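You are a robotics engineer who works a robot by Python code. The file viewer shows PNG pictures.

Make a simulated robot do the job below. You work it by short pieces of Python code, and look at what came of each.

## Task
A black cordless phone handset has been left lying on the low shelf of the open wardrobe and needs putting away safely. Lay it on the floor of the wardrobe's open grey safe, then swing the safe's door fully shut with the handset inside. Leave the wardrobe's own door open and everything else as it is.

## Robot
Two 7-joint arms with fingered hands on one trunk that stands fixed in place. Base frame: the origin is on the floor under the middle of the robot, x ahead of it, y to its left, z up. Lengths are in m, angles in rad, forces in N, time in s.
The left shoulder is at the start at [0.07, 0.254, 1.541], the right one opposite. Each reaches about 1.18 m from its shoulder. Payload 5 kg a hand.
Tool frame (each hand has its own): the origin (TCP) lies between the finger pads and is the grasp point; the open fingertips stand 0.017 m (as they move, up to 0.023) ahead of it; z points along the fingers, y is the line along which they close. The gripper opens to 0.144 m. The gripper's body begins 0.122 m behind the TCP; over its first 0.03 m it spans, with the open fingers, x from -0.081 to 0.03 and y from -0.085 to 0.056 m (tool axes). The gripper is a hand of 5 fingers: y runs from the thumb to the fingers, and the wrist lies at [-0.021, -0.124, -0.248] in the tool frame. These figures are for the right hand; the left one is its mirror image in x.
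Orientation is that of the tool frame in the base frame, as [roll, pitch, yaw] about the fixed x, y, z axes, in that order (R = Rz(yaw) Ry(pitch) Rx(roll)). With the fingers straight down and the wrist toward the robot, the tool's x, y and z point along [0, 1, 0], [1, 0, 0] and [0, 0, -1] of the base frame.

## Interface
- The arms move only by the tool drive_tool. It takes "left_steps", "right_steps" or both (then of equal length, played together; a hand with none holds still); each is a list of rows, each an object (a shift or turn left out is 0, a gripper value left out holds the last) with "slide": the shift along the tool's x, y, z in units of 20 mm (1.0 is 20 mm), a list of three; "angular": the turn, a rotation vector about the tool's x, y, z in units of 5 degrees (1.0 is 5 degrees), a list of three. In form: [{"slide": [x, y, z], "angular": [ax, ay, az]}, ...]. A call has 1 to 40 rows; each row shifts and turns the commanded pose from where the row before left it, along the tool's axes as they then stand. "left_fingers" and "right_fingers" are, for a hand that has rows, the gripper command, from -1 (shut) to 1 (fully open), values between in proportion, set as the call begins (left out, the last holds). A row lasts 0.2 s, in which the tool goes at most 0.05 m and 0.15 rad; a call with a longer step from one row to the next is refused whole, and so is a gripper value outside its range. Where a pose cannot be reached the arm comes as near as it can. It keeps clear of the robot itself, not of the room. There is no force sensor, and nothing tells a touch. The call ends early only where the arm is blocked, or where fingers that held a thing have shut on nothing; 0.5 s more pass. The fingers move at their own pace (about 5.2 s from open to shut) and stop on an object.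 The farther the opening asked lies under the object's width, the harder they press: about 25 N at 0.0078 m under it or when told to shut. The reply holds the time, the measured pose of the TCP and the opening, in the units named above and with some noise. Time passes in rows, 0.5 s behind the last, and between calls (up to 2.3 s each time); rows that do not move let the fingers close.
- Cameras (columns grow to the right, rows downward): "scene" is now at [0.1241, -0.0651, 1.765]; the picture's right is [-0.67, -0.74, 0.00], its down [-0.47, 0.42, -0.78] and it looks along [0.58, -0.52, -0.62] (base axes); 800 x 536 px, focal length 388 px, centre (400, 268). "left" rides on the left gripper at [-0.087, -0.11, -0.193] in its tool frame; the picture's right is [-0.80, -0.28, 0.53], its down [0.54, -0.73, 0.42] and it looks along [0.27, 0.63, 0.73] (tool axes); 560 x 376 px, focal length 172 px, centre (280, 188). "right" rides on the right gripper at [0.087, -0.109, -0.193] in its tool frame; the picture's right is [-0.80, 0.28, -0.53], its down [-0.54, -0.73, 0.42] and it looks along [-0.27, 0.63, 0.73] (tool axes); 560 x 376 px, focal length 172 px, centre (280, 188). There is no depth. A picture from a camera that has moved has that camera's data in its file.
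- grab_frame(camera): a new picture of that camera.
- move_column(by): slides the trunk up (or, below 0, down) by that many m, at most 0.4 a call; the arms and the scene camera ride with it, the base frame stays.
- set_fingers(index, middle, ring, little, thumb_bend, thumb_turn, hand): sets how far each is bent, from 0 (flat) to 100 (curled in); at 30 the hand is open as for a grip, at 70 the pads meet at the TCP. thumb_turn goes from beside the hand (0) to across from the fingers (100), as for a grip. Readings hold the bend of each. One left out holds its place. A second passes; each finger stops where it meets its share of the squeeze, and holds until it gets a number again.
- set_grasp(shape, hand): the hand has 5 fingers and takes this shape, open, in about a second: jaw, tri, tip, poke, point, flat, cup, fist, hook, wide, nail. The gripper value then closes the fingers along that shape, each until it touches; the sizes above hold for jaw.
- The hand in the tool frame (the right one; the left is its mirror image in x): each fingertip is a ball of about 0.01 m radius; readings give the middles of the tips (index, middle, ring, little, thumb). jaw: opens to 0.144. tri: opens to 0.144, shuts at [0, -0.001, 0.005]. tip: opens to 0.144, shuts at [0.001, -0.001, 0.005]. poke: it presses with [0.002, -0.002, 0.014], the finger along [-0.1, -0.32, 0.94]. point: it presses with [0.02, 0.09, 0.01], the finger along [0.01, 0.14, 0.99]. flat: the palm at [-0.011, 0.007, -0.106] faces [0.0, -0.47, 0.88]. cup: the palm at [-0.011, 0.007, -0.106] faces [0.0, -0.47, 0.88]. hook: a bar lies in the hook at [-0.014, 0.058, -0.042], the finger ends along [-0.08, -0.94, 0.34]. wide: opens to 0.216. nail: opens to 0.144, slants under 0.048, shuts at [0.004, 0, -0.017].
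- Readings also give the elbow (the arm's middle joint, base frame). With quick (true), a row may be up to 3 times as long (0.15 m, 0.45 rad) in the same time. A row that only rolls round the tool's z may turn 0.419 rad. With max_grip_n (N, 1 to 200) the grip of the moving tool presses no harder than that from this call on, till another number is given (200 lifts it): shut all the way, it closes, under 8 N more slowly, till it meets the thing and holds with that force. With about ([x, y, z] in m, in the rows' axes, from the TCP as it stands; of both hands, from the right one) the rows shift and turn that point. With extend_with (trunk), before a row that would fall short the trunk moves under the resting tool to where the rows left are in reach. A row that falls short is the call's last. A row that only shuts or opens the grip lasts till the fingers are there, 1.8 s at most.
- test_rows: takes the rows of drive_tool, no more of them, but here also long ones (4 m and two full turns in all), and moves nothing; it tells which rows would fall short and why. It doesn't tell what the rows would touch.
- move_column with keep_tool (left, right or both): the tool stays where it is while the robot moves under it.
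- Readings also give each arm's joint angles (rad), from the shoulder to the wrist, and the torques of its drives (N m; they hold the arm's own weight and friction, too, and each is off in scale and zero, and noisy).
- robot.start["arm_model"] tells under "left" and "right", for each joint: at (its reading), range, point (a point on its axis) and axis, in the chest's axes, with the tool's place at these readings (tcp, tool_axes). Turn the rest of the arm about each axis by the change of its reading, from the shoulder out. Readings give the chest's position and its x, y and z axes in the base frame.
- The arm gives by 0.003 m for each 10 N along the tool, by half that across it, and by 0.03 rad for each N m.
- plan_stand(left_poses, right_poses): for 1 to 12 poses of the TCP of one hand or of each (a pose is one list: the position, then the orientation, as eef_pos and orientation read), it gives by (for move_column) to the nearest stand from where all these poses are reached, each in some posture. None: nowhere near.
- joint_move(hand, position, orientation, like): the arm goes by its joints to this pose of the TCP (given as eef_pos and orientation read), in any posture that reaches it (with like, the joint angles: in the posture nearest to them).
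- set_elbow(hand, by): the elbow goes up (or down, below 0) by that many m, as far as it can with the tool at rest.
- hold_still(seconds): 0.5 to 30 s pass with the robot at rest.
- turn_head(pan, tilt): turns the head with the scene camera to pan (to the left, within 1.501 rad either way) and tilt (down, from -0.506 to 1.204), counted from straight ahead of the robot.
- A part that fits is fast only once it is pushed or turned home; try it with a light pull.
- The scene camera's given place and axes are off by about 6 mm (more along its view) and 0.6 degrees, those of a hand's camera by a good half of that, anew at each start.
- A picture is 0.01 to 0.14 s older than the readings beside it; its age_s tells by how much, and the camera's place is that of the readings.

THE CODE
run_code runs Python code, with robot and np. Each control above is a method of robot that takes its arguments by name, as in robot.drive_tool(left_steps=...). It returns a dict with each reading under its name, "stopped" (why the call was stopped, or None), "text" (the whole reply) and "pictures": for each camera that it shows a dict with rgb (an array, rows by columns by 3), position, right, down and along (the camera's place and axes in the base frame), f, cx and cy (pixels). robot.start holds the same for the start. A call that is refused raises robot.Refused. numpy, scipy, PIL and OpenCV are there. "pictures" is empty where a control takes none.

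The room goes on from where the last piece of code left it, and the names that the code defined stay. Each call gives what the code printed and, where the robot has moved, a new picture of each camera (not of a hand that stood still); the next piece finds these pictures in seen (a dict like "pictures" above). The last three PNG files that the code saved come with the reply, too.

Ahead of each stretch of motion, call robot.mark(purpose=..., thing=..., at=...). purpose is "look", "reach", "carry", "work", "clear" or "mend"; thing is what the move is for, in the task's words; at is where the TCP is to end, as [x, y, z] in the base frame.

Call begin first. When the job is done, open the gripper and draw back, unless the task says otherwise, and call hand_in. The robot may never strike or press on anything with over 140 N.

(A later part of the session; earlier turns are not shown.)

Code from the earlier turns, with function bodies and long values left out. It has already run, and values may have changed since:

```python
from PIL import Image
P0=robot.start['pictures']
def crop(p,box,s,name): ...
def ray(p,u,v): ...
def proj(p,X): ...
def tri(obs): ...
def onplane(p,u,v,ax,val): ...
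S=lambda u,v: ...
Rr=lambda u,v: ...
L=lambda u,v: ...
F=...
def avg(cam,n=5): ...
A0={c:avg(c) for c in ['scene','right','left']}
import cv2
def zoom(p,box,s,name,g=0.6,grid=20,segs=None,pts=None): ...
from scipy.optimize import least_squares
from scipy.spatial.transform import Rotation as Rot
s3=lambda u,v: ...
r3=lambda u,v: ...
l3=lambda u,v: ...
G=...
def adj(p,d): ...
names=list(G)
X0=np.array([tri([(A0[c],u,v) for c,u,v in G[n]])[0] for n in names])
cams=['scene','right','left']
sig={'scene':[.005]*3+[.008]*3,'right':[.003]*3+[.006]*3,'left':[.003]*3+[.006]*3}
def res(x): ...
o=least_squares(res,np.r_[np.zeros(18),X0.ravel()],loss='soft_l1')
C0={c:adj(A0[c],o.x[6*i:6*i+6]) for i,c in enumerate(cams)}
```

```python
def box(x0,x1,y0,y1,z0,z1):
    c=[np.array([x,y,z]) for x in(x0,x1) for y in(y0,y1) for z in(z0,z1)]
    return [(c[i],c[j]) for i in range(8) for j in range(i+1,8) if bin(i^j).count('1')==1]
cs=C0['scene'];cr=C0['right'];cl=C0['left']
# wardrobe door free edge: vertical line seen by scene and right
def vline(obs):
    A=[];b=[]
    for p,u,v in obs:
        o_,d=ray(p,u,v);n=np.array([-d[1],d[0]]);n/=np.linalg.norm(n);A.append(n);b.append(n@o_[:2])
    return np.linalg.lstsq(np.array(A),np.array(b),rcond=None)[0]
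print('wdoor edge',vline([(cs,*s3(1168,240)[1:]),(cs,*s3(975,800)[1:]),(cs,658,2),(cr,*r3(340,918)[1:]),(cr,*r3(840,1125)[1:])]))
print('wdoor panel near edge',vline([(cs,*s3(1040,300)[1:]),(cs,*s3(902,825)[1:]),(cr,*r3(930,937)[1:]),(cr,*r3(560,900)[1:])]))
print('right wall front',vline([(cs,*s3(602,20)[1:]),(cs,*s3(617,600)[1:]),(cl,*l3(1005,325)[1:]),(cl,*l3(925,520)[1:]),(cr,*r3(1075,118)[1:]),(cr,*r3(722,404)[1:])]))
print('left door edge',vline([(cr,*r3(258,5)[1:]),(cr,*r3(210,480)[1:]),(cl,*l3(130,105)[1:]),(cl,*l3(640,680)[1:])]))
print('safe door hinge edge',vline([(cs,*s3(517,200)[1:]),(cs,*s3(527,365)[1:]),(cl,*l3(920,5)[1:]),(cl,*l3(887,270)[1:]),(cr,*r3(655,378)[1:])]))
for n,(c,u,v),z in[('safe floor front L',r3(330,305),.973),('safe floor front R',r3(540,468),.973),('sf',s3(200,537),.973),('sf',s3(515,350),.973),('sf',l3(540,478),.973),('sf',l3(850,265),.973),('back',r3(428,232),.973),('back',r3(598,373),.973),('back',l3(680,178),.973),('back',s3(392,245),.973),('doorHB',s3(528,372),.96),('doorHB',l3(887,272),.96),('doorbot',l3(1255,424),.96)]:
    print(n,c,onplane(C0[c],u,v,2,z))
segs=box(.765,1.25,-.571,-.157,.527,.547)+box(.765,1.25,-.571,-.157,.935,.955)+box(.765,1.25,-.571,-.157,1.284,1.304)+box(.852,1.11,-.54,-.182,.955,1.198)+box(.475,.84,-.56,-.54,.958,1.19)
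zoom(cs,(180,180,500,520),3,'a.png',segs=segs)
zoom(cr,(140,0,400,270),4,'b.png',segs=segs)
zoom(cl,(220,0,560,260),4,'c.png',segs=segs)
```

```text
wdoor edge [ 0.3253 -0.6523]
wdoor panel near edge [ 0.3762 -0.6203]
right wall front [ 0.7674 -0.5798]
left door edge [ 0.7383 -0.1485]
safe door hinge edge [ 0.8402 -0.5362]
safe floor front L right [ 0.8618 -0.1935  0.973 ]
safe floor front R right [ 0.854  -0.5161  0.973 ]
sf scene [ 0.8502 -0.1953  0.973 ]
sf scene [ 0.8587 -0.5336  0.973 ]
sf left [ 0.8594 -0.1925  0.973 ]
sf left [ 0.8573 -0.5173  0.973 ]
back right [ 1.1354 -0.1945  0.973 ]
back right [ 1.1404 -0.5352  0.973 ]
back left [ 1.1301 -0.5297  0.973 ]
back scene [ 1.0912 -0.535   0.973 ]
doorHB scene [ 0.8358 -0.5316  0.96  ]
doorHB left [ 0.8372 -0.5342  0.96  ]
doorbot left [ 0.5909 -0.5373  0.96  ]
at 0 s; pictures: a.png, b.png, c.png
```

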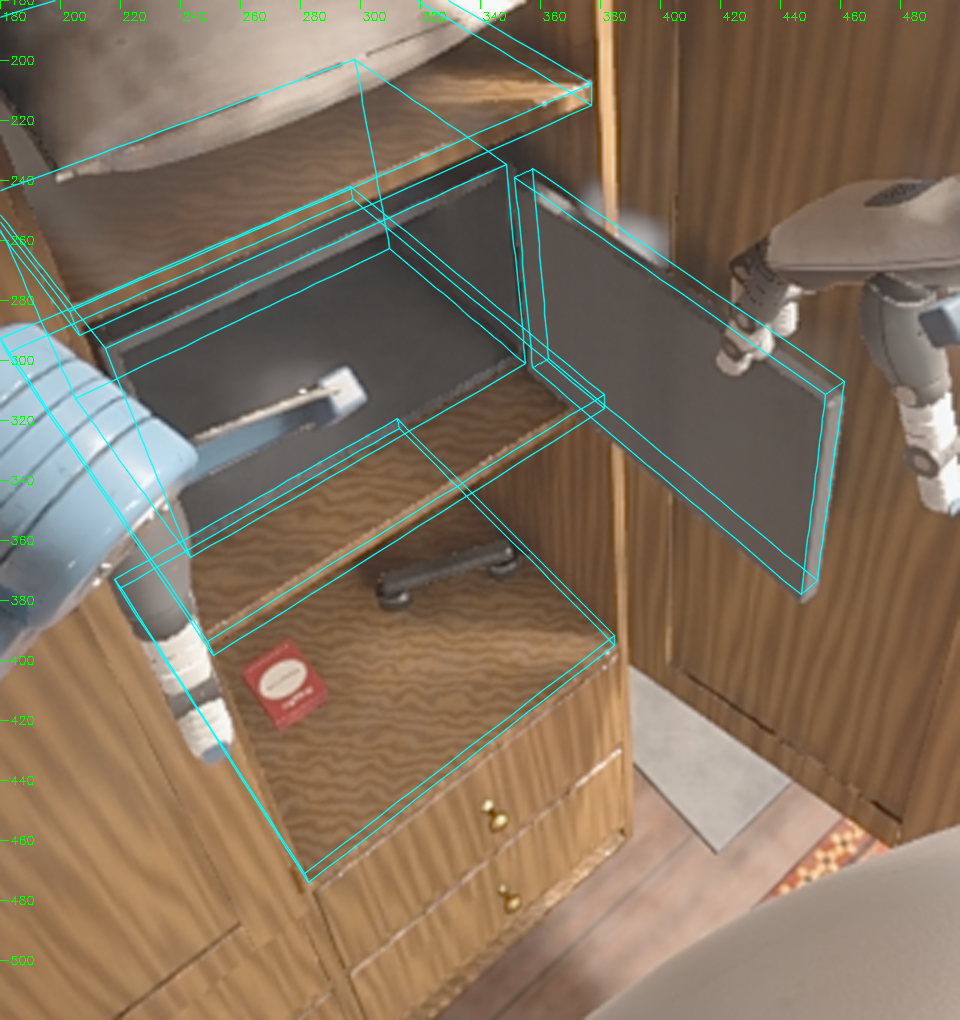

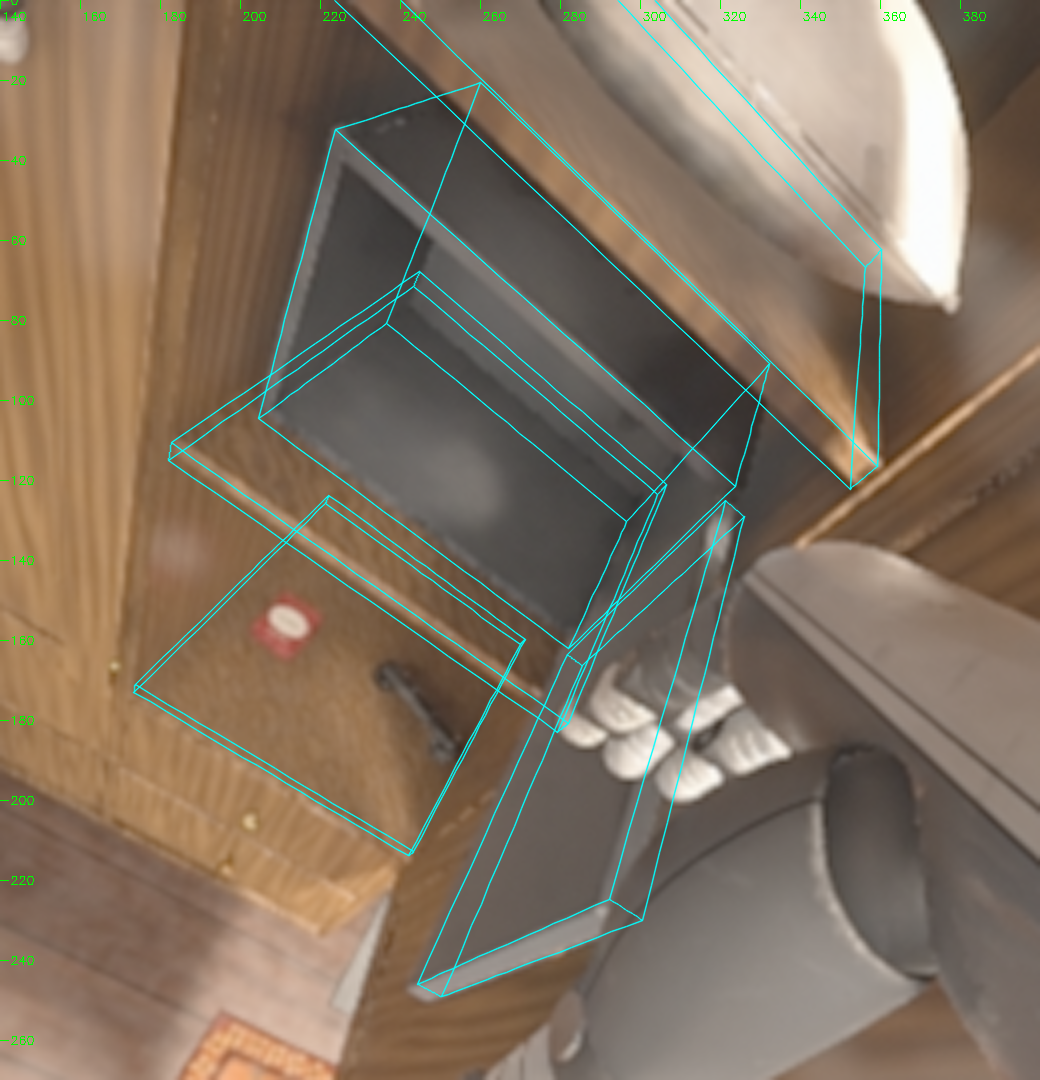

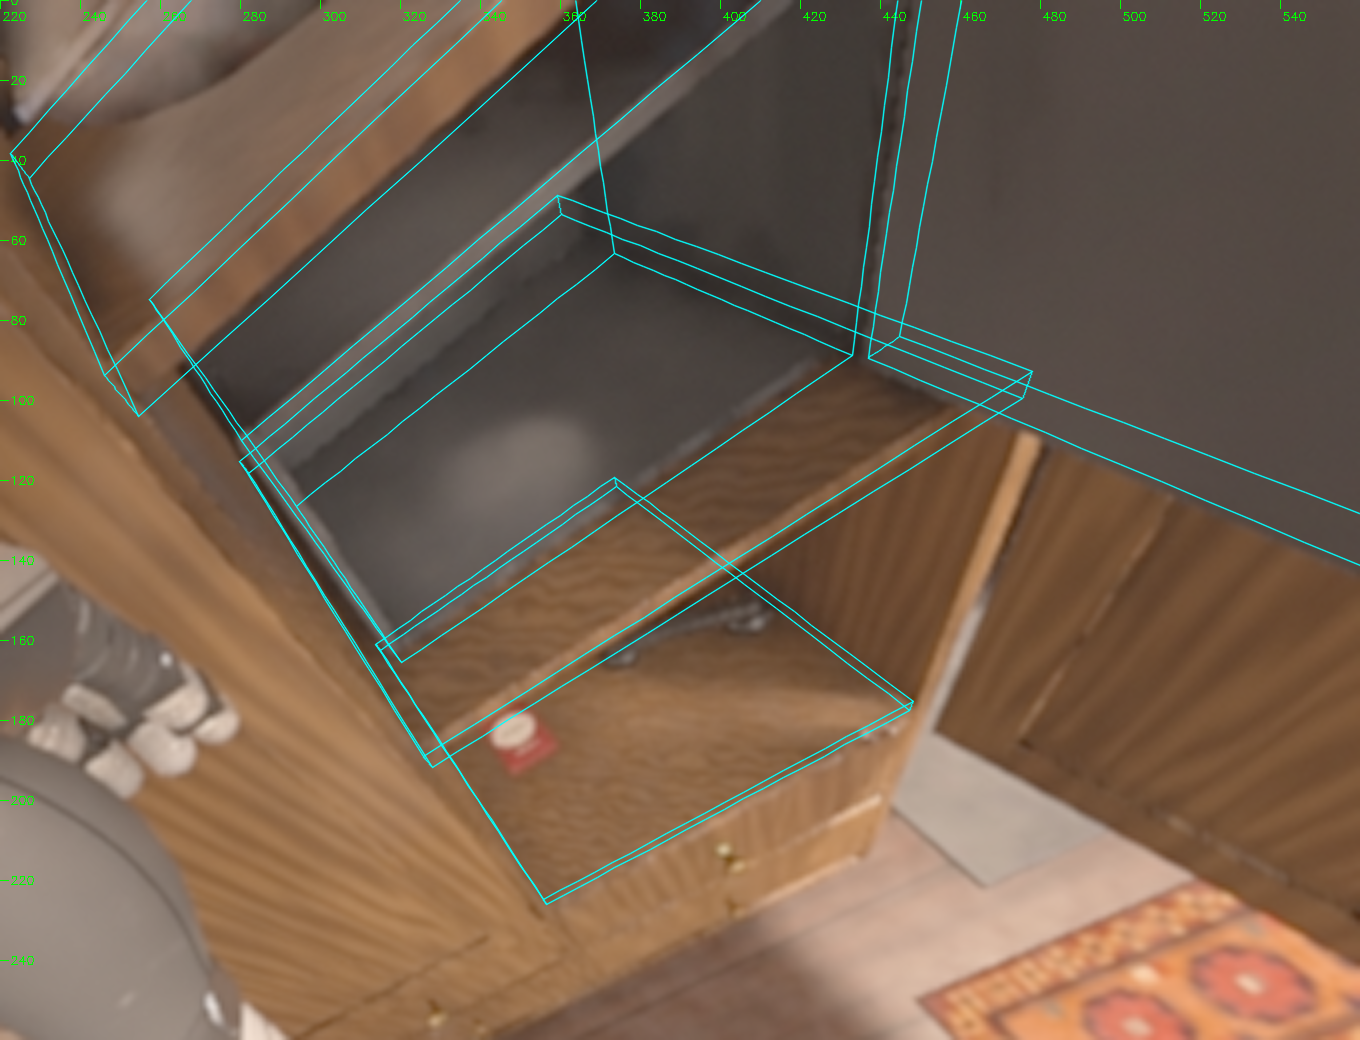

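```python
AM=robot.start['arm_model']
st=robot.start
def fk(q,h='right',chest=None,dz=0):
    m=AM[h];R=np.eye(3);t=np.zeros(3);pts=[];axs=[]
    for i in range(7):
        p=np.array(m['point'][i]);a=np.array(m['axis'][i]);a=a/np.linalg.norm(a)
        pts.append(R@p+t);axs.append(R@a)
        th=q[i]-m['at'][i];K=np.array([[0,-a[2],a[1]],[a[2],0,-a[0]],[-a[1],a[0],0]])
        Ri=np.eye(3)+np.sin(th)*K+(1-np.cos(th))*K@K
        t=R@(p-Ri@p)+t;R=R@Ri
    s=chest or robot.start
    Cp=np.array(s['chest position'])+[0,0,dz];CR=np.array(s['chest axes']).T
    return Cp+CR@(R@np.array(m['tcp'])+t),CR@R@np.array(m['tool_axes']).T,Cp+np.array(pts)@CR.T,np.array(axs)@CR.T
q0=np.array(st['right_joint angles']);print(fk(q0)[:3])
def pose(s,h='right'): return np.array(s[h+'_eef_pos']),Rot.from_euler('xyz',s[h+'_orientation']).as_matrix()
Rd=np.array([[0,1,0],[1,0,0],[0,0,-1.]])
def ori(tilt,yaw): return Rot.from_euler('z',yaw,degrees=True).as_matrix()@Rot.from_euler('y',-tilt,degrees=True).as_matrix()@Rd
def rows(poses,start):
    p,R=start;out=[]
    for p2,R2 in poses:
        out.append({'slide':(R.T@(np.array(p2)-p)/0.02).tolist(),'angular':(Rot.from_matrix(R.T@R2).as_rotvec()/np.radians(5)).tolist()});p,R=np.array(p2),R2
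    return out
rpy=lambda R:Rot.from_matrix(R).as_euler('xyz').tolist()
print(ori(30,-21))
r=robot.test_rows(right_steps=rows([([.62,-.36,1.1],ori(30,-21)),([.95,-.35,1.01],ori(30,0))],pose(st)));print(r)
print(robot.plan_stand(right_poses=[[.97,-.46,.57]+rpy(ori(30,-21))])['text'])
print(robot.plan_stand(right_poses=[[.97,-.46,.57]+rpy(ori(30,-21)),[.95,-.35,1.0]+rpy(ori(30,0))])['text'])
print(tri([(cr,32,107),(cl,*l3(180,765)[1:])]),tri([(cr,52,137),(cl,*l3(135,795)[1:])]))
zoom(cr,(0,0,200,200),5,'a.png')
zoom(cs,(0,0,800,536),2,'b.png',grid=50)
```

```text
(array([ 0.4229, -0.4865,  1.2491]), array([[-0.0016,  1.    ,  0.0023],
       [ 1.    ,  0.0017,  0.0004],
       [ 0.0004,  0.0023, -1.    ]]), array([[ 0.0704, -0.1722,  1.5412],
       [ 0.0704, -0.2543,  1.5412],
       [ 0.0444, -0.3672,  1.6204],
       [ 0.0119, -0.647 ,  1.7915],
       [ 0.1166, -0.6226,  1.6975],
       [ 0.2981, -0.5081,  1.497 ],
       [ 0.3313, -0.508 ,  1.4532]]))
[[ 0.3584  0.8085  0.4668]
 [ 0.9336 -0.3104 -0.1792]
 [ 0.      0.5    -0.866 ]]
{'stopped': None, 'text': 'right hand would fall short: row 1 (row 1: joint 4 at its end (1 is at the shoulder); short by 0.261 m and 0.628 rad; another posture of the arm reaches the last pose; with extend_with the robot looks for a place from which the rows are in reach)\nright fingertips at the last pose, as now bent (base frame): [[1.021, -0.342, 1.047], [1.022, -0.367, 1.047], [1.02, -0.39, 1.053], [1.005, -0.412, 1.074], [0.878, -0.351, 0.967]]', 'right hand would fall short': 'row 1 (row 1: joint 4 at its end (1 is at the shoulder); short by 0.261 m and 0.628 rad; another posture of the arm reaches the last pose; with extend_with the robot looks for a place from which the rows are in reach)', 'right fingertips at the last pose, as now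 bent (base frame)': [[1.021, -0.342, 1.047], [1.022, -0.367, 1.047], [1.02, -0.39, 1.053], [1.005, -0.412, 1.074], [0.878, -0.351, 0.967]], 'pictures': {}}
by: -0.6
by: -0.6
(array([ 0.1668, -0.7438,  1.8233]), [array([-4.3, -0.5]), array([ 0.6, -1.1])]) (array([ 0.267 , -0.5794,  1.6649]), [array([-40.5,   5.1]), array([  3.5, -10.5])])
at 0 s; pictures: scene, a.png, b.png
```

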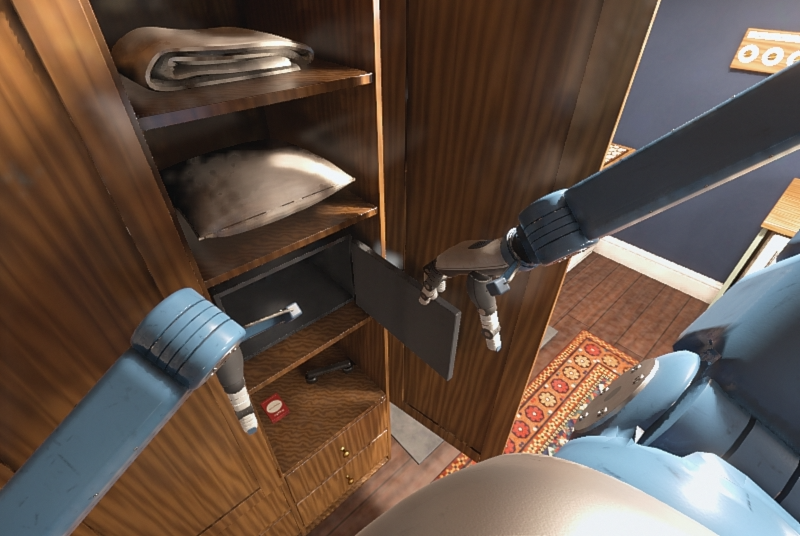

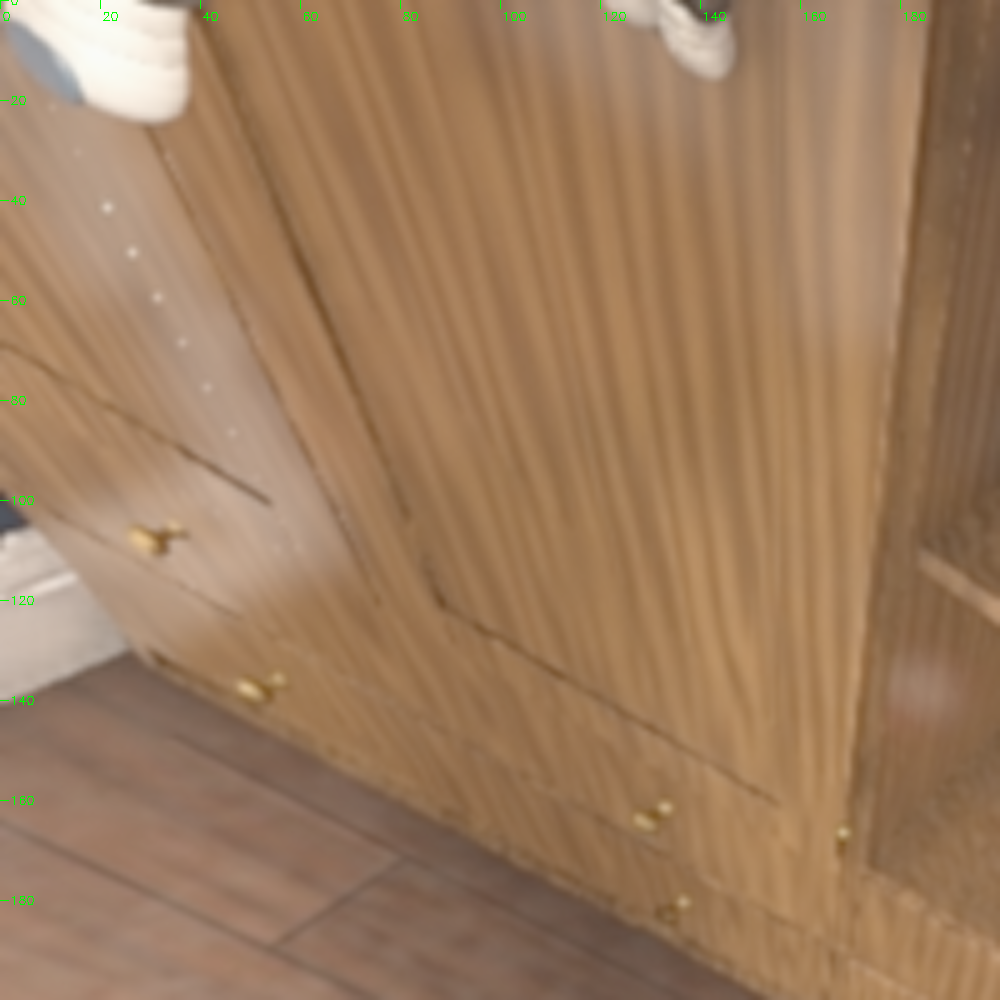

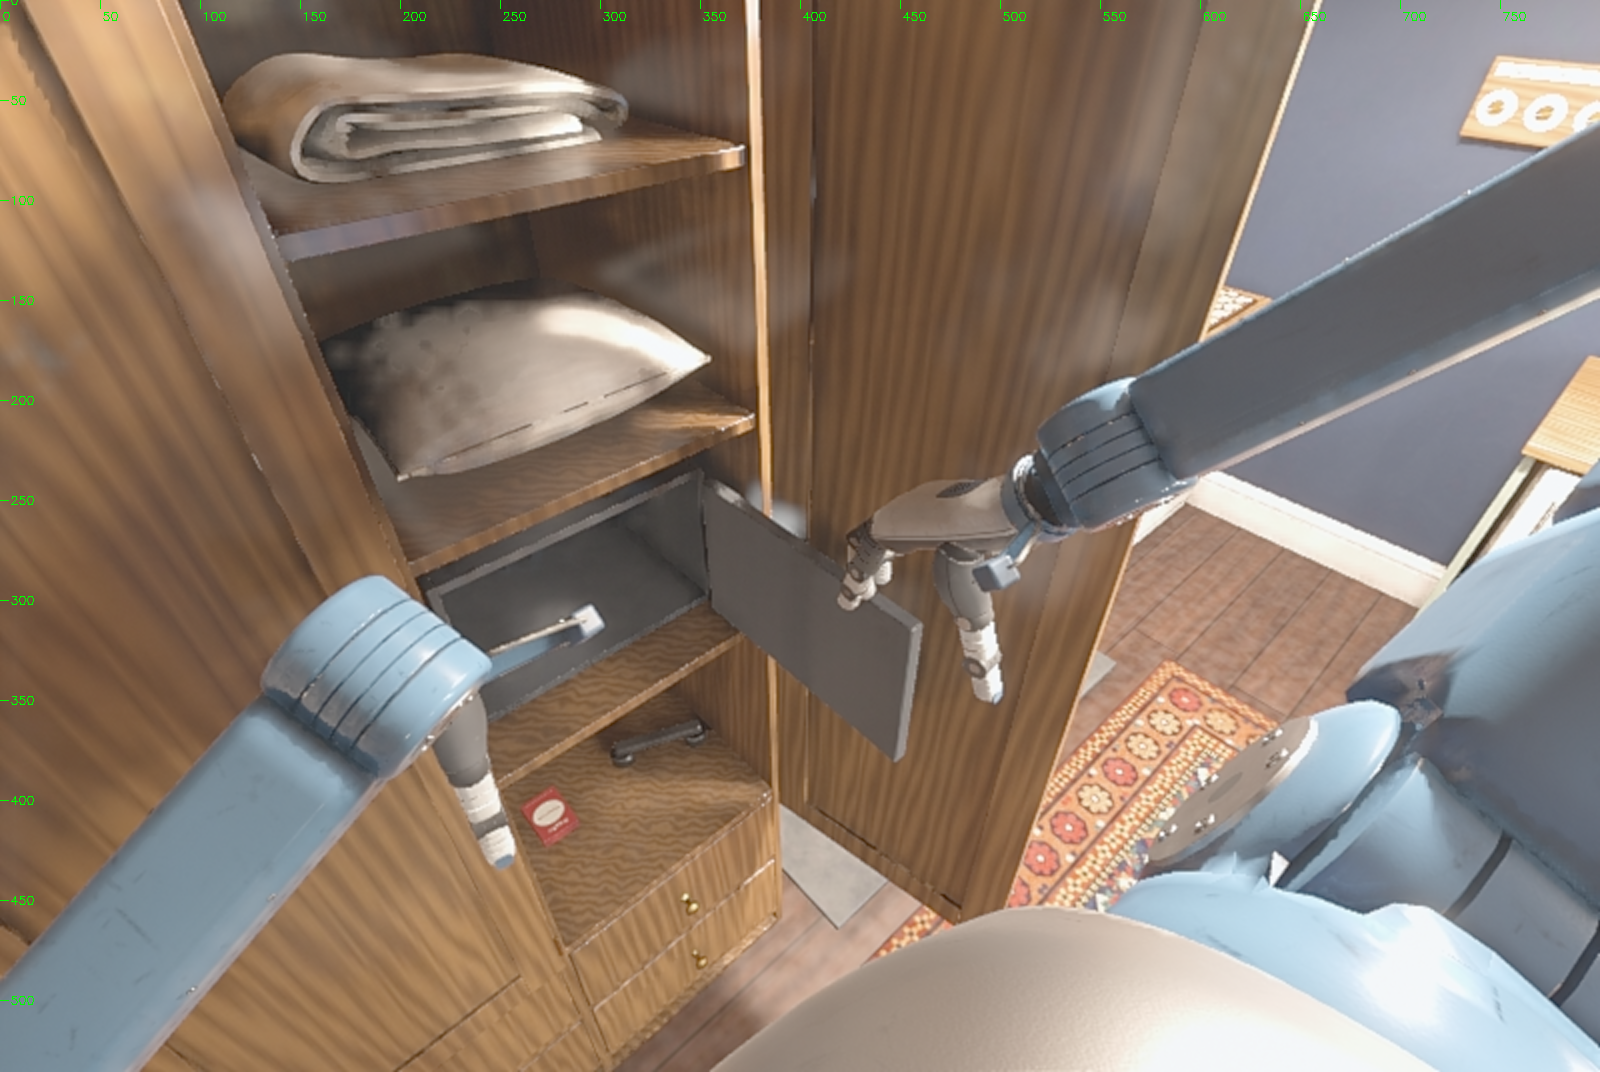

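```python
lim=np.array(AM['right']['range'])
def ik(p,R,qi,dz=0,h='right',chest=None,it=80,bias=None):
    q=np.array(qi,float)
    for _ in range(it):
        pp,RR,pts,axs=fk(q,h,chest,dz)
        e=np.r_[np.array(p)-pp,0.3*Rot.from_matrix(R@RR.T).as_rotvec()]
        if np.linalg.norm(e)<1e-4: return q,True
        J=np.vstack([np.cross(axs,pp-pts).T,0.3*axs.T])
        dq=J.T@np.linalg.solve(J@J.T+1e-4*np.eye(6),e)
        q=np.clip(q+dq*min(1,0.3/np.abs(dq).max()),lim[:,0],lim[:,1])
    return q,False
def sdbox(X,b):
    lo=np.array(b[::2]);hi=np.array(b[1::2]);d=np.maximum(lo-X,X-hi)
    return np.linalg.norm(np.maximum(d,0),axis=-1)+np.minimum(d.max(-1),0)
ENV={'low':(.76,1.3,-.59,-.14,0,.545),'mid':(.765,1.3,-.571,-.157,.94,.962),'up':(.765,1.3,-.571,-.157,1.284,1.304),
'rwall':(.76,1.3,-.59,-.571,0,2),'lwall':(.76,1.3,-.16,.7,0,2),'ldoor':(.735,.76,-.15,.7,.52,2),
'sfloor':(.855,1.15,-.543,-.182,.96,.973),'stop':(.855,1.15,-.543,-.182,1.183,1.198),'sL':(.855,1.15,-.194,-.182,.96,1.198),'sR':(.855,1.15,-.543,-.531,.96,1.198),'sB':(1.13,1.15,-.543,-.182,.96,1.198)}
HINGE=np.array([.845,-.543,0])
def envd(X,ang=90):
    out={k:sdbox(X,b) for k,b in ENV.items()}
    Rz=Rot.from_euler('z',ang,degrees=True).as_matrix()
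    out['sdoor']=sdbox((X-HINGE)@Rz,(-.013,.007,0,.372,.95,1.195))
    Rz=Rot.from_euler('z',7.5,degrees=True).as_matrix()
    out['wdoor']=sdbox((X-[.75,-.58,0])@Rz,(-.44,0,-.06,0,.52,2.1))
    return out
HANDPTS=[([0,.03,-.1],.028),([-.055,.03,-.11],.028),([0,-.02,-.15],.033),([-.05,-.02,-.15],.033),([0,-.06,-.1],.028),([.087,-.109,-.193],.022),([.05,-.1,-.2],.015)]
def spheres(q,h='right',dz=0,chest=None,w=.07,fing=True):
    p,R,pts,axs=fk(q,h,chest,dz);X=[];r=[];n=[]
    for nm,a,b,rr in[('upper',pts[1],pts[3],.065),('fore',pts[3],pts[5],.055),('wrist',pts[5],pts[6],.05)]:
        for s in np.linspace(0,1,10): X.append(a+(b-a)*s);r.append(rr);n.append(nm)
    mx=np.array([1 if h=='right' else -1,1,1])
    hp=HANDPTS+([([x,w/2+.01,z],.011) for x,z in[(.009,.005),(-.039,0),(-.061,-.022)]]+[([0,-w/2-.01,.003],.011),([.01,w/4+.045,-.05],.013),([-.065,w/4+.04,-.06],.013)] if fing else [])
    for i,(a,rr) in enumerate(hp): X.append(p+R@(mx*a));r.append(rr);n.append('hand%d'%i)
    return np.array(X),np.array(r),n
ql0=np.array(st['left_joint angles'])
def clear(q,dz=0,chest=None,ang=90,w=.07,skip=(),top=3,ql=None,fing=True):
    X,r,n=spheres(q,'right',dz,chest,w,fing);o=[]
    for k,d in envd(X,ang).items():
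        if k in skip: continue
        i=np.argmin(d-r);o.append((round(float((d-r)[i]),3),k,n[i]))
    XL,rl,nl=spheres(ql0 if ql is None else ql,'left',dz,chest,.144)
    D=np.linalg.norm(X[:,None]-XL[None],axis=-1)-r[:,None]-rl[None];i,j=np.unravel_index(D.argmin(),D.shape);o.append((round(float(D.min()),3),'L'+nl[j],n[i]))
    return sorted(o)[:top]
rng=np.random.default_rng(0)
def sols(p,R,dz,n=40):
    out=[]
    for _ in range(n):
        q,ok=ik(p,R,rng.uniform(lim[:,0],lim[:,1]),dz)
        if ok and all(np.abs(q-a).max()>.25 for a in out): out.append(q)
    return sorted(out,key=lambda q:q[2])
for nm,p,R,dz in[('grasp',[.97,-.46,.575],ori(30,-21),-.4),('grasp',[.97,-.46,.575],ori(30,-21),-.5),('place',[.95,-.35,1.003],ori(30,-5),0),('place',[.95,-.35,1.003],ori(30,-5),-.4),('front',[.65,-.37,1.08],ori(30,-10),0)]:
    print(nm,dz)
    for q in sols(p,R,dz): print(q.round(2),fk(q,dz=dz)[2][3].round(2),clear(q,dz,skip=('low','sfloor'),top=2))
```

```text
grasp -0.4
[ 1.27  0.66 -2.07  1.1  -0.07 -0.77  2.2 ] [ 0.44 -0.51  1.01] [(-0.024, 'sdoor', 'upper'), (0.03, 'rwall', 'hand12')]
[ 0.92  0.7  -1.38  1.1  -0.21 -0.72  1.77] [ 0.38 -0.53  0.92] [(0.024, 'sdoor', 'fore'), (0.03, 'rwall', 'hand12')]
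[ 0.7   0.61 -0.9   1.1  -0.29 -0.67  1.45] [ 0.34 -0.5   0.85] [(0.03, 'rwall', 'hand12'), (0.066, 'wdoor', 'upper')]
[ 0.65  0.57 -0.77  1.1   2.83  0.65 -1.79] [ 0.34 -0.49  0.83] [(0.03, 'rwall', 'hand12'), (0.08, 'wdoor', 'upper')]
[ 0.59  0.51 -0.6   1.1  -0.34 -0.62  1.22] [ 0.33 -0.47  0.81] [(0.03, 'rwall', 'hand12'), (0.102, 'wdoor', 'upper')]
[ 0.52  0.39 -0.33  1.1   2.78  0.57 -2.17] [ 0.32 -0.42  0.78] [(0.03, 'rwall', 'hand12'), (0.121, 'wdoor', 'wrist')]
[ 0.61 -0.15  0.66  1.1  -0.15 -0.39 -0.35] [ 0.36 -0.21  0.77] [(0.03, 'rwall', 'hand12'), (0.101, 'Lhand10', 'fore')]
[ 0.75 -0.28  1.02  1.1   0.05 -0.38 -0.9 ] [ 0.4  -0.16  0.82] [(0.03, 'rwall', 'hand12'), (0.042, 'Lhand10', 'fore')]
[ 1.01 -0.35  1.54  1.1   0.27 -0.42 -1.61] [ 0.45 -0.13  0.9 ] [(-0.011, 'Lhand4', 'upper'), (0.03, 'rwall', 'hand12')]
[ 1.34 -0.24  2.23  1.1   0.37 -0.54 -2.35] [ 0.51 -0.17  1.01] [(-0.061, 'Lhand5', 'upper'), (0.03, 'rwall', 'hand12')]
[ 1.43 -0.15  2.48  1.1  -2.78  0.6   0.54] [ 0.53 -0.21  1.05] [(-0.031, 'Lhand5', 'upper'), (0.03, 'rwall', 'hand12')]
grasp -0.5
[ 1.57  0.68 -2.35  1.3   0.1  -0.81  2.23] [ 0.45 -0.53  1.01] [(-0.041, 'sdoor', 'upper'), (0.024, 'wdoor', 'upper')]
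[ 1.37  0.78 -1.97  1.3   0.05 -0.82  1.97] [ 0.42 -0.56  0.96] [(-0.027, 'sdoor', 'fore'), (-0.002, 'wdoor', 'upper')]
[ 1.02  0.8  -1.37  1.3  -0.04 -0.83  1.61] [ 0.37 -0.57  0.86] [(-0.003, 'wdoor', 'upper'), (0.03, 'rwall', 'hand12')]
[ 0.55  0.49 -0.38  1.3  -0.18 -0.76  0.87] [ 0.32 -0.46  0.7 ] [(0.03, 'rwall', 'hand12'), (0.109, 'wdoor', 'upper')]
[ 0.52  0.07  0.23  1.3  -0.24 -0.67  0.18] [ 0.33 -0.29  0.65] [(0.03, 'rwall', 'hand12'), (0.121, 'wdoor', 'wrist')]
[ 0.8  -0.34  0.99  1.3  -0.14 -0.56 -0.75] [ 0.41 -0.13  0.74] [(0.021, 'Lhand10', 'fore'), (0.03, 'rwall', 'hand12')]
place 0
[ 1.3   0.7  -2.04  1.3  -0.22 -0.69  2.15] [ 0.43 -0.53  1.43] [(0.005, 'mid', 'hand10'), (0.024, 'wdoor', 'upper')]
[ 1.09  0.75 -1.66  1.3  -0.23 -0.65  1.86] [ 0.39 -0.55  1.37] [(0.005, 'mid', 'hand10'), (0.014, 'wdoor', 'upper')]
[ 0.85  0.73 -1.26  1.3  -0.21 -0.61  1.56] [ 0.36 -0.54  1.31] [(0.005, 'mid', 'hand10'), (0.025, 'wdoor', 'upper')]
[ 0.46  0.42 -0.39  1.3  -0.06 -0.54  0.65] [ 0.29 -0.43  1.17] [(0.005, 'mid', 'hand10'), (0.027, 'stop', 'hand2')]
[ 0.41  0.16  0.    1.3   0.07 -0.54  0.08] [ 0.29 -0.33  1.13] [(0.005, 'mid', 'hand10'), (0.027, 'stop', 'hand2')]
[ 0.42  0.01  0.21  1.3   0.13 -0.56 -0.22] [ 0.29 -0.27  1.13] [(0.005, 'mid', 'hand10'), (0.027, 'stop', 'hand2')]
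[ 0.5  -0.2   0.53  1.3   0.2  -0.6  -0.66] [ 0.32 -0.18  1.15] [(0.005, 'mid', 'hand10'), (0.027, 'stop', 'hand2')]
[ 1.55 -0.23  2.57  1.3   0.05 -0.82 -2.53] [ 0.53 -0.17  1.5 ] [(-0.012, 'Lfore', 'upper'), (0.005, 'mid', 'hand10')]
place -0.4
[ 2.25  0.7  -2.57  1.68  0.5  -0.61  1.89] [ 0.38 -0.54  1.35] [(0.005, 'mid', 'hand10'), (0.024, 'wdoor', 'upper')]
[ 2.09  0.83 -2.29  1.68  0.56 -0.71  1.63] [ 0.37 -0.58  1.29] [(-0.016, 'wdoor', 'upper'), (0.004, 'sdoor', 'fore')]
[ 2.09  0.83 -2.29  1.68 -2.59  0.71 -1.51] [ 0.37 -0.58  1.29] [(-0.016, 'wdoor', 'upper'), (0.004, 'sdoor', 'fore')]
[ 1.88  0.91 -1.97  1.68 -2.57  0.8  -1.73] [ 0.37 -0.6   1.22] [(-0.04, 'wdoor', 'upper'), (-0.038, 'sdoor', 'fore')]
[ 1.56  0.95 -1.52  1.68  0.55 -0.91  1.18] [ 0.37 -0.61  1.14] [(-0.049, 'wdoor', 'upper'), (-0.045, 'sdoor', 'fore')]
[ 1.42  0.94 -1.34  1.68 -2.61  0.96 -2.06] [ 0.37 -0.61  1.1 ] [(-0.046, 'wdoor', 'upper'), (-0.043, 'sdoor', 'fore')]
[ 0.98  0.74 -0.66  1.68  0.42 -1.13  0.7 ] [ 0.39 -0.55  0.97] [(-0.025, 'sdoor', 'fore'), (0.005, 'mid', 'hand10')]
[ 0.96  0.71 -0.61  1.68 -2.74  1.14 -2.48] [ 0.39 -0.55  0.95] [(-0.019, 'sdoor', 'fore'), (0.005, 'mid', 'hand10')]
[ 0.79  0.29 -0.07  1.68  0.16 -1.28  0.16] [ 0.41 -0.38  0.85] [(0.005, 'mid', 'hand10'), (0.027, 'stop', 'hand2')]
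[-0.82  2.57  0.4   1.68  0.42 -0.55  2.13] [ 0.38 -0.5   1.39] [(0.005, 'mid', 'hand10'), (0.027, 'stop', 'hand2')]
[-0.83  2.53  0.44  1.68 -2.69  0.56 -1.08] [ 0.38 -0.51  1.38] [(0.005, 'mid', 'hand10'), (0.027, 'stop', 'hand2')]
[-0.95  2.39  0.68  1.68 -2.61  0.65 -1.37] [ 0.38 -0.56  1.33] [(0.005, 'mid', 'hand10'), (0.005, 'wdoor', 'upper')]
[ 1.   -0.4   0.69  1.68 -0.26 -1.24 -0.66] [ 0.46 -0.09  0.93] [(-0.025, 'Lwrist', 'fore'), (0.005, 'mid', 'hand10')]
[-1.15  2.27  1.01  1.68  0.57 -0.75  1.51] [ 0.37 -0.59  1.26] [(-0.03, 'wdoor', 'upper'), (-0.02, 'sdoor', 'fore')]
[-1.15  2.27  1.01  1.68 -2.58  0.75 -1.63] [ 0.37 -0.59  1.26] [(-0.03, 'wdoor', 'upper'), (-0.02, 'sdoor', 'fore')]
[ 2.18 -0.4   2.45  1.68 -0.55 -0.68 -1.99] [ 0.45 -0.09  1.37] [(0.005, 'mid', 'hand10'), (0.027, 'stop', 'hand2')]
[ 2.25 -0.32  2.57  1.68  2.63  0.63  1.  ] [ 0.44 -0.12  1.4 ] [(0.005, 'mid', 'hand10'), (0.027, 'stop', 'hand2')]
front 0
[ 1.67  1.03 -2.57  2.19 -0.31 -1.29  2.26] [ 0.33 -0.65  1.54] [(-0.076, 'wdoor', 'upper'), (0.086, 'sdoor', 'hand12')]
[ 1.67  1.03 -2.57  2.19  2.83  1.29 -0.88] [ 0.33 -0.65  1.54] [(-0.076, 'wdoor', 'upper'), (0.086, 'sdoor', 'hand12')]
[ 1.24  1.2  -2.02  2.19 -0.34 -1.2   1.99] [ 0.25 -0.68  1.46] [(-0.016, 'wdoor', 'fore'), (0.086, 'sdoor', 'hand12')]
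[ 0.21  1.14 -0.83  2.19  2.81  1.06 -1.59] [ 0.14 -0.67  1.33] [(0.055, 'wdoor', 'fore'), (0.086, 'sdoor', 'hand12')]
[-0.04  0.98 -0.49  2.19  2.84  0.99 -1.83] [ 0.09 -0.63  1.26] [(0.086, 'sdoor', 'hand12'), (0.096, 'wdoor', 'fore')]
[-0.21  0.24  0.09  2.19 -0.02 -0.85  0.3 ] [ 0.01 -0.37  1.09] [(0.086, 'sdoor', 'hand12'), (0.121, 'Lhand10', 'hand5')]
[-0.11 -0.2   0.37  2.19  0.19 -0.89 -0.34] [ 0.05 -0.17  1.08] [(0.086, 'sdoor', 'hand12'), (0.121, 'Lhand10', 'hand5')]
at 0 s; pictures: none, as the robot has not moved
```

```python
for pf in([.63,-.37,1.13],[.63,-.37,1.17],[.62,-.38,1.2]):
  for seed in([-.2,.5,-.1,2.2,-.1,-.87,.6],[-.1,.75,-.3,2.2,-.2,-.9,1.0]):
    qf,ok=ik(pf,ori(28,-20),seed)
    print(pf,qf.round(2),ok,fk(qf)[2][3])
    w=sorted([(clear(q0+(qf-q0)*s,w=.144,top=1)[0],round(s,2)) for s in np.linspace(0,1,21)])[:3];print('  ',w)
    print('   descent',min(clear(qf,d,w=.144,top=1)[0] for d in np.linspace(0,-.45,20)))
pf=[.63,-.37,1.15];qf,ok=ik(pf,ori(28,-20),[-.2,.5,-.1,2.2,-.1,-.87,.6])
for s in np.linspace(0,1,11):
    q=q0+(qf-q0)*s;p,R,pts,_=fk(q);print(round(s,1),p,pts[3],clear(q,w=.144))
print(min((min((d-r).min() for k,d in envd(X).items())) for X,r,n in [spheres(ql0,'left',dz,w=.144) for dz in np.linspace(0,-.45,10)]))
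```

```text
[0.63, -0.37, 1.13] [-0.16  0.38 -0.04  2.32 -0.25 -1.15  0.64] True [ 0.0348 -0.426   1.1058]
   [((0.044, 'sdoor', 'hand8'), np.float64(0.0)), ((0.044, 'up', 'hand8'), np.float64(0.7)), ((0.044, 'up', 'hand8'), np.float64(0.75))]
   descent (0.051, 'mid', 'hand7')
[0.63, -0.37, 1.13] [-0.11  0.7  -0.25  2.32 -0.26 -1.24  1.  ] True [ 0.0654 -0.5491  1.176 ]
   [((0.04, 'sdoor', 'hand8'), np.float64(0.05)), ((0.044, 'sdoor', 'hand8'), np.float64(0.0)), ((0.046, 'sdoor', 'hand8'), np.float64(0.1))]
   descent (0.051, 'mid', 'hand7')
[0.63, -0.37, 1.17] [-0.11  0.41 -0.04  2.37 -0.2  -1.26  0.62] True [ 0.0593 -0.4398  1.1102]
   [((0.034, 'up', 'hand7'), np.float64(0.8)), ((0.035, 'up', 'hand8'), np.float64(0.75)), ((0.038, 'up', 'hand7'), np.float64(0.85))]
   descent (0.051, 'mid', 'hand7')
[0.63, -0.37, 1.17] [-0.05  0.73 -0.24  2.37 -0.19 -1.33  0.98] True [ 0.0853 -0.5605  1.1858]
   [((0.041, 'sdoor', 'hand8'), np.float64(0.05)), ((0.044, 'sdoor', 'hand8'), np.float64(0.0)), ((0.047, 'sdoor', 'hand8'), np.float64(0.1))]
   descent (0.051, 'mid', 'hand7')
[0.62, -0.38, 1.2] [-0.09  0.45 -0.01  2.43 -0.14 -1.32  0.62] True [ 0.0673 -0.4591  1.1189]
   [((0.039, 'Lhand5', 'hand5'), np.float64(0.8)), ((0.039, 'Lhand5', 'hand5'), np.float64(0.85)), ((0.042, 'Lhand5', 'hand5'), np.float64(0.75))]
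   descent (0.057, 'Lhand5', 'hand5')
[0.62, -0.38, 1.2] [-0.05  0.78 -0.19  2.43 -0.13 -1.37  0.97] True [ 0.0882 -0.5787  1.2025]
   [((0.042, 'sdoor', 'hand8'), np.float64(0.05)), ((0.044, 'sdoor', 'hand8'), np.float64(0.0)), ((0.049, 'sdoor', 'hand8'), np.float64(0.1))]
   descent (0.057, 'Lhand5', 'hand5')
0.0 [ 0.4229 -0.4865  1.2491] [ 0.0119 -0.647   1.7915] [(0.044, 'sdoor', 'hand8'), (0.048, 'wdoor', 'hand12'), (0.227, 'Lhand5', 'hand5')]
0.1 [ 0.4617 -0.4438  1.2243] [ 0.0452 -0.6858  1.724 ] [(0.061, 'sdoor', 'hand9'), (0.064, 'wdoor', 'fore'), (0.195, 'Lhand5', 'hand5')]
0.2 [ 0.5    -0.3998  1.2086] [ 0.0732 -0.7111  1.6488] [(0.057, 'wdoor', 'fore'), (0.098, 'sdoor', 'hand9'), (0.164, 'Lhand5', 'hand5')]
0.3 [ 0.5368 -0.3583  1.202 ] [ 0.0946 -0.7222  1.5685] [(0.05, 'wdoor', 'fore'), (0.134, 'up', 'hand9'), (0.136, 'Lhand5', 'hand5')]
0.4 [ 0.5712 -0.324   1.2031] [ 0.1086 -0.7188  1.4861] [(0.049, 'wdoor', 'fore'), (0.102, 'up', 'hand9'), (0.111, 'Lhand5', 'hand5')]
0.5 [ 0.6021 -0.3008  1.209 ] [ 0.1147 -0.7012  1.4047] [(0.057, 'wdoor', 'fore'), (0.075, 'up', 'hand9'), (0.091, 'Lhand5', 'hand5')]
0.6 [ 0.6279 -0.2916  1.2151] [ 0.113  -0.6698  1.3272] [(0.054, 'up', 'hand8'), (0.073, 'wdoor', 'fore'), (0.075, 'Lhand5', 'hand5')]
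0.7 [ 0.6465 -0.2969  1.2164] [ 0.1042 -0.6258  1.2564] [(0.04, 'up', 'hand8'), (0.067, 'Lhand5', 'hand5'), (0.098, 'wdoor', 'fore')]
0.8 [ 0.6551 -0.3149  1.208 ] [ 0.0892 -0.5705  1.1948] [(0.041, 'up', 'hand8'), (0.069, 'Lhand5', 'hand5'), (0.128, 'stop', 'hand7')]
0.9 [ 0.6506 -0.3413  1.1863] [ 0.0694 -0.5055  1.1448] [(0.06, 'up', 'hand11'), (0.08, 'Lhand5', 'hand5'), (0.124, 'stop', 'hand7')]
1.0 [ 0.63 -0.37  1.15] [ 0.0464 -0.433   1.1079] [(0.077, 'sdoor', 'hand9'), (0.088, 'up', 'hand11'), (0.089, 'Lhand4', 'hand5')]
0.05181048569292036
at 0 s; pictures: none, as the robot has not moved
```

```python
pf=[.62,-.37,1.12];Rf=ori(28,-20);qf,ok=ik(pf,Rf,[-.2,.5,-.1,2.2,-.1,-.87,.6]);print(qf,ok)
robot.mark(purpose='reach',thing='cordless phone handset',at=pf)
s=robot.joint_move(hand='right',position=pf,orientation=rpy(Rf),like=qf.tolist())
print(s['text'])
A1={c:avg(c,4) for c in ['scene','right']}
zoom(A1['right'],(0,0,560,376),2,'a.png',segs=segs)
```

```text
[-0.1982  0.3718 -0.0391  2.3225 -0.2637 -1.1257  0.6486] True
clock: 7.7
left_eef_pos: [0.5929, -0.103, 1.2134]
left_orientation: [-3.139, 0.0, 1.571]
left_width: 0.1438
left_shape: jaw
left_bend: [30.0, 30.0, 30.0, 30.0, 30.0, 97.0]
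left_fingertips: [[-0.009, 0.0806, 0.0051], [0.0153, 0.0821, 0.0054], [0.0385, 0.0831, -0.0003], [0.0615, 0.0796, -0.0277], [0.0, -0.0822, 0.003]]
left_joint angles: [0.862, 0.155, -1.094, 2.066, 0.29, -2.012, 1.21]
left_joint torques: [33.17, -5.56, 13.47, 11.08, -1.85, 0.81, 0.75]
left_elbow: [0.4341, 0.2952, 1.2481]
right_eef_pos: [0.6208, -0.3702, 1.1196]
right_orientation: [2.652, -0.004, 1.224]
right_width: 0.1436
right_shape: jaw
right_bend: [30.0, 30.0, 30.0, 30.0, 30.0, 97.0]
right_fingertips: [[0.0088, 0.0815, 0.005], [-0.0154, 0.0816, 0.0059], [-0.0392, 0.0825, 0.0002], [-0.0612, 0.0809, -0.0266], [-0.0004, -0.0832, 0.0022]]
right_joint angles: [-0.201, 0.466, -0.087, 2.337, -0.274, -1.154, 0.756]
right_joint torques: [14.39, 12.92, 8.84, 17.18, -2.25, 2.43, -0.06]
right_elbow: [0.0219, -0.4619, 1.1226]
trunk travel left (down, up): [-0.638, 0.302]
chest position: [0.0061, -0.0023, 1.5407]
chest axes: [[1.0, 0.0, -0.004], [0.0, 1.0, 0.0016], [0.004, -0.0016, 1.0]]
head pan, tilt: [-0.731, 0.67]
at 8 s; pictures: scene, right, a.png
```

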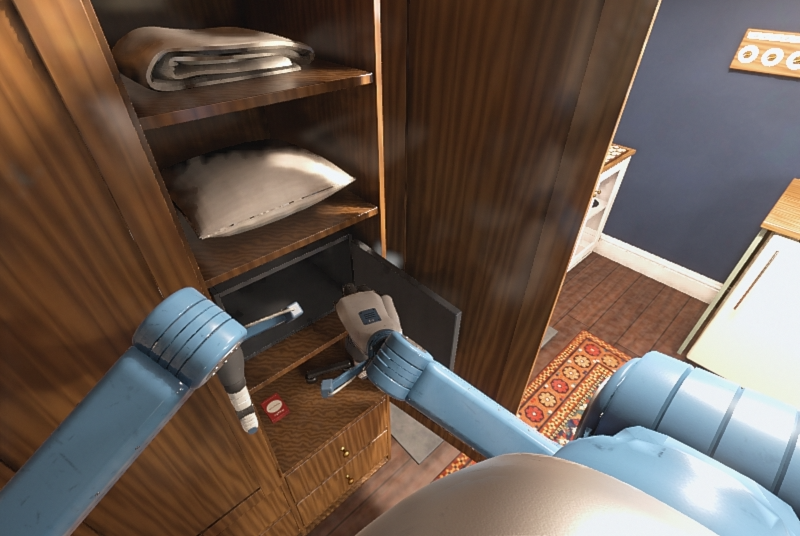

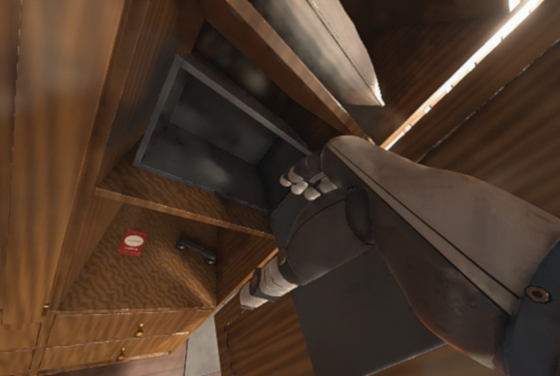

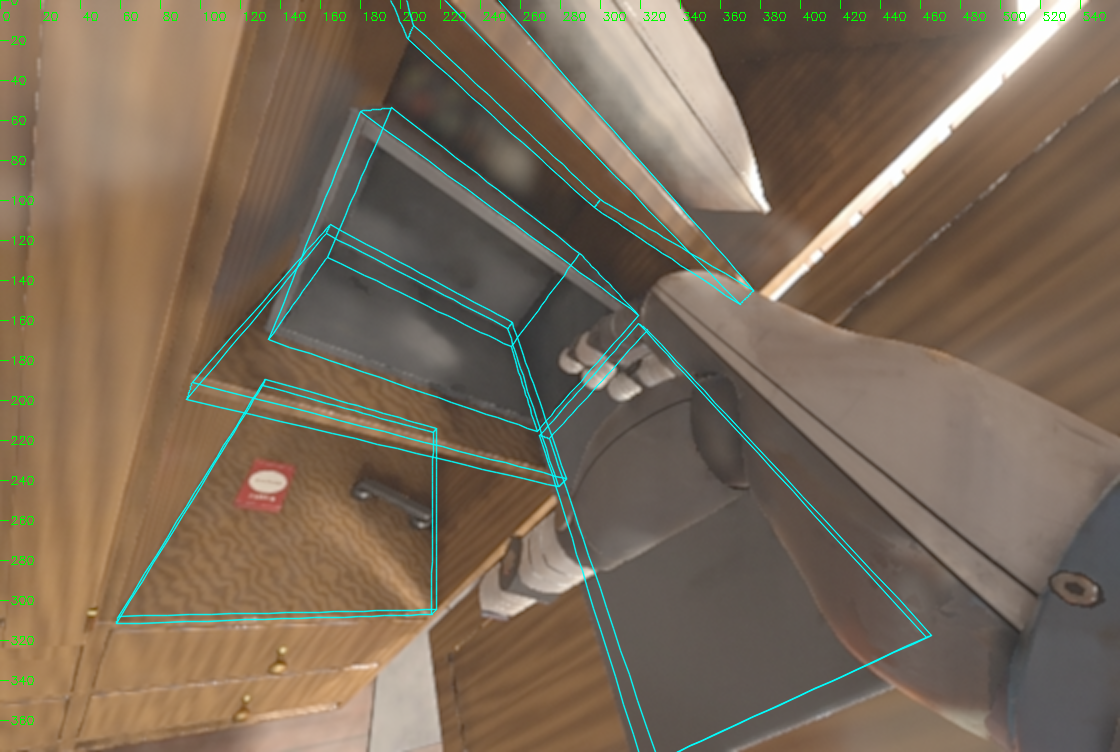

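```python
s1=s
q=np.array(s['right_joint angles']);print(min(clear(q,d,s,w=.144,top=1)[0] for d in np.linspace(0,-.4,20)))
robot.mark(purpose='reach',thing='cordless phone handset',at=[.62,-.37,.72])
s=robot.move_column(by=-0.4)
print(s['text'])
A2={c:avg(c,4) for c in ['scene','right','left']};s2=s
zoom(A2['right'],(0,0,560,376),2,'a.png',segs=segs)
zoom(A2['left'],(0,0,560,376),2,'b.png',segs=segs)
zoom(A2['scene'],(0,0,800,536),2,'c.png',segs=segs)
```

```text
(0.065, 'mid', 'hand7')
clock: 13.0
left_eef_pos: [0.5936, -0.104, 0.8134]
left_orientation: [-3.139, 0.0, 1.571]
left_width: 0.1438
left_shape: jaw
left_bend: [30.0, 30.0, 30.0, 30.0, 30.0, 97.0]
left_fingertips: [[-0.009, 0.0806, 0.0051], [0.0153, 0.0821, 0.0054], [0.0385, 0.0831, -0.0003], [0.0615, 0.0796, -0.0277], [0.0, -0.0822, 0.003]]
left_joint angles: [0.864, 0.154, -1.094, 2.065, 0.29, -2.012, 1.21]
left_joint torques: [33.27, -5.36, 13.13, 11.07, -1.93, 0.95, 0.78]
left_elbow: [0.4358, 0.2953, 0.8493]
right_eef_pos: [0.6207, -0.3691, 0.7215]
right_orientation: [2.653, -0.003, 1.223]
right_width: 0.1436
right_shape: jaw
right_bend: [30.0, 30.0, 30.0, 30.0, 30.0, 97.0]
right_fingertips: [[0.0088, 0.0815, 0.005], [-0.0154, 0.0816, 0.0059], [-0.0392, 0.0825, 0.0002], [-0.0612, 0.0809, -0.0266], [-0.0004, -0.0832, 0.0022]]
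right_joint angles: [-0.195, 0.466, -0.089, 2.335, -0.274, -1.155, 0.756]
right_joint torques: [14.53, 12.66, 8.93, 16.06, -2.09, 2.57, -0.01]
right_elbow: [0.0258, -0.4622, 0.7244]
trunk travel left (down, up): [-0.238, 0.702]
chest position: [0.0036, -0.0018, 1.141]
chest axes: [[1.0, 0.0, -0.0039], [0.0, 1.0, 0.0016], [0.0039, -0.0016, 1.0]]
head pan, tilt: [-0.731, 0.67]
at 13 s; pictures: scene, right, left, a.png, b.png, c.png
```

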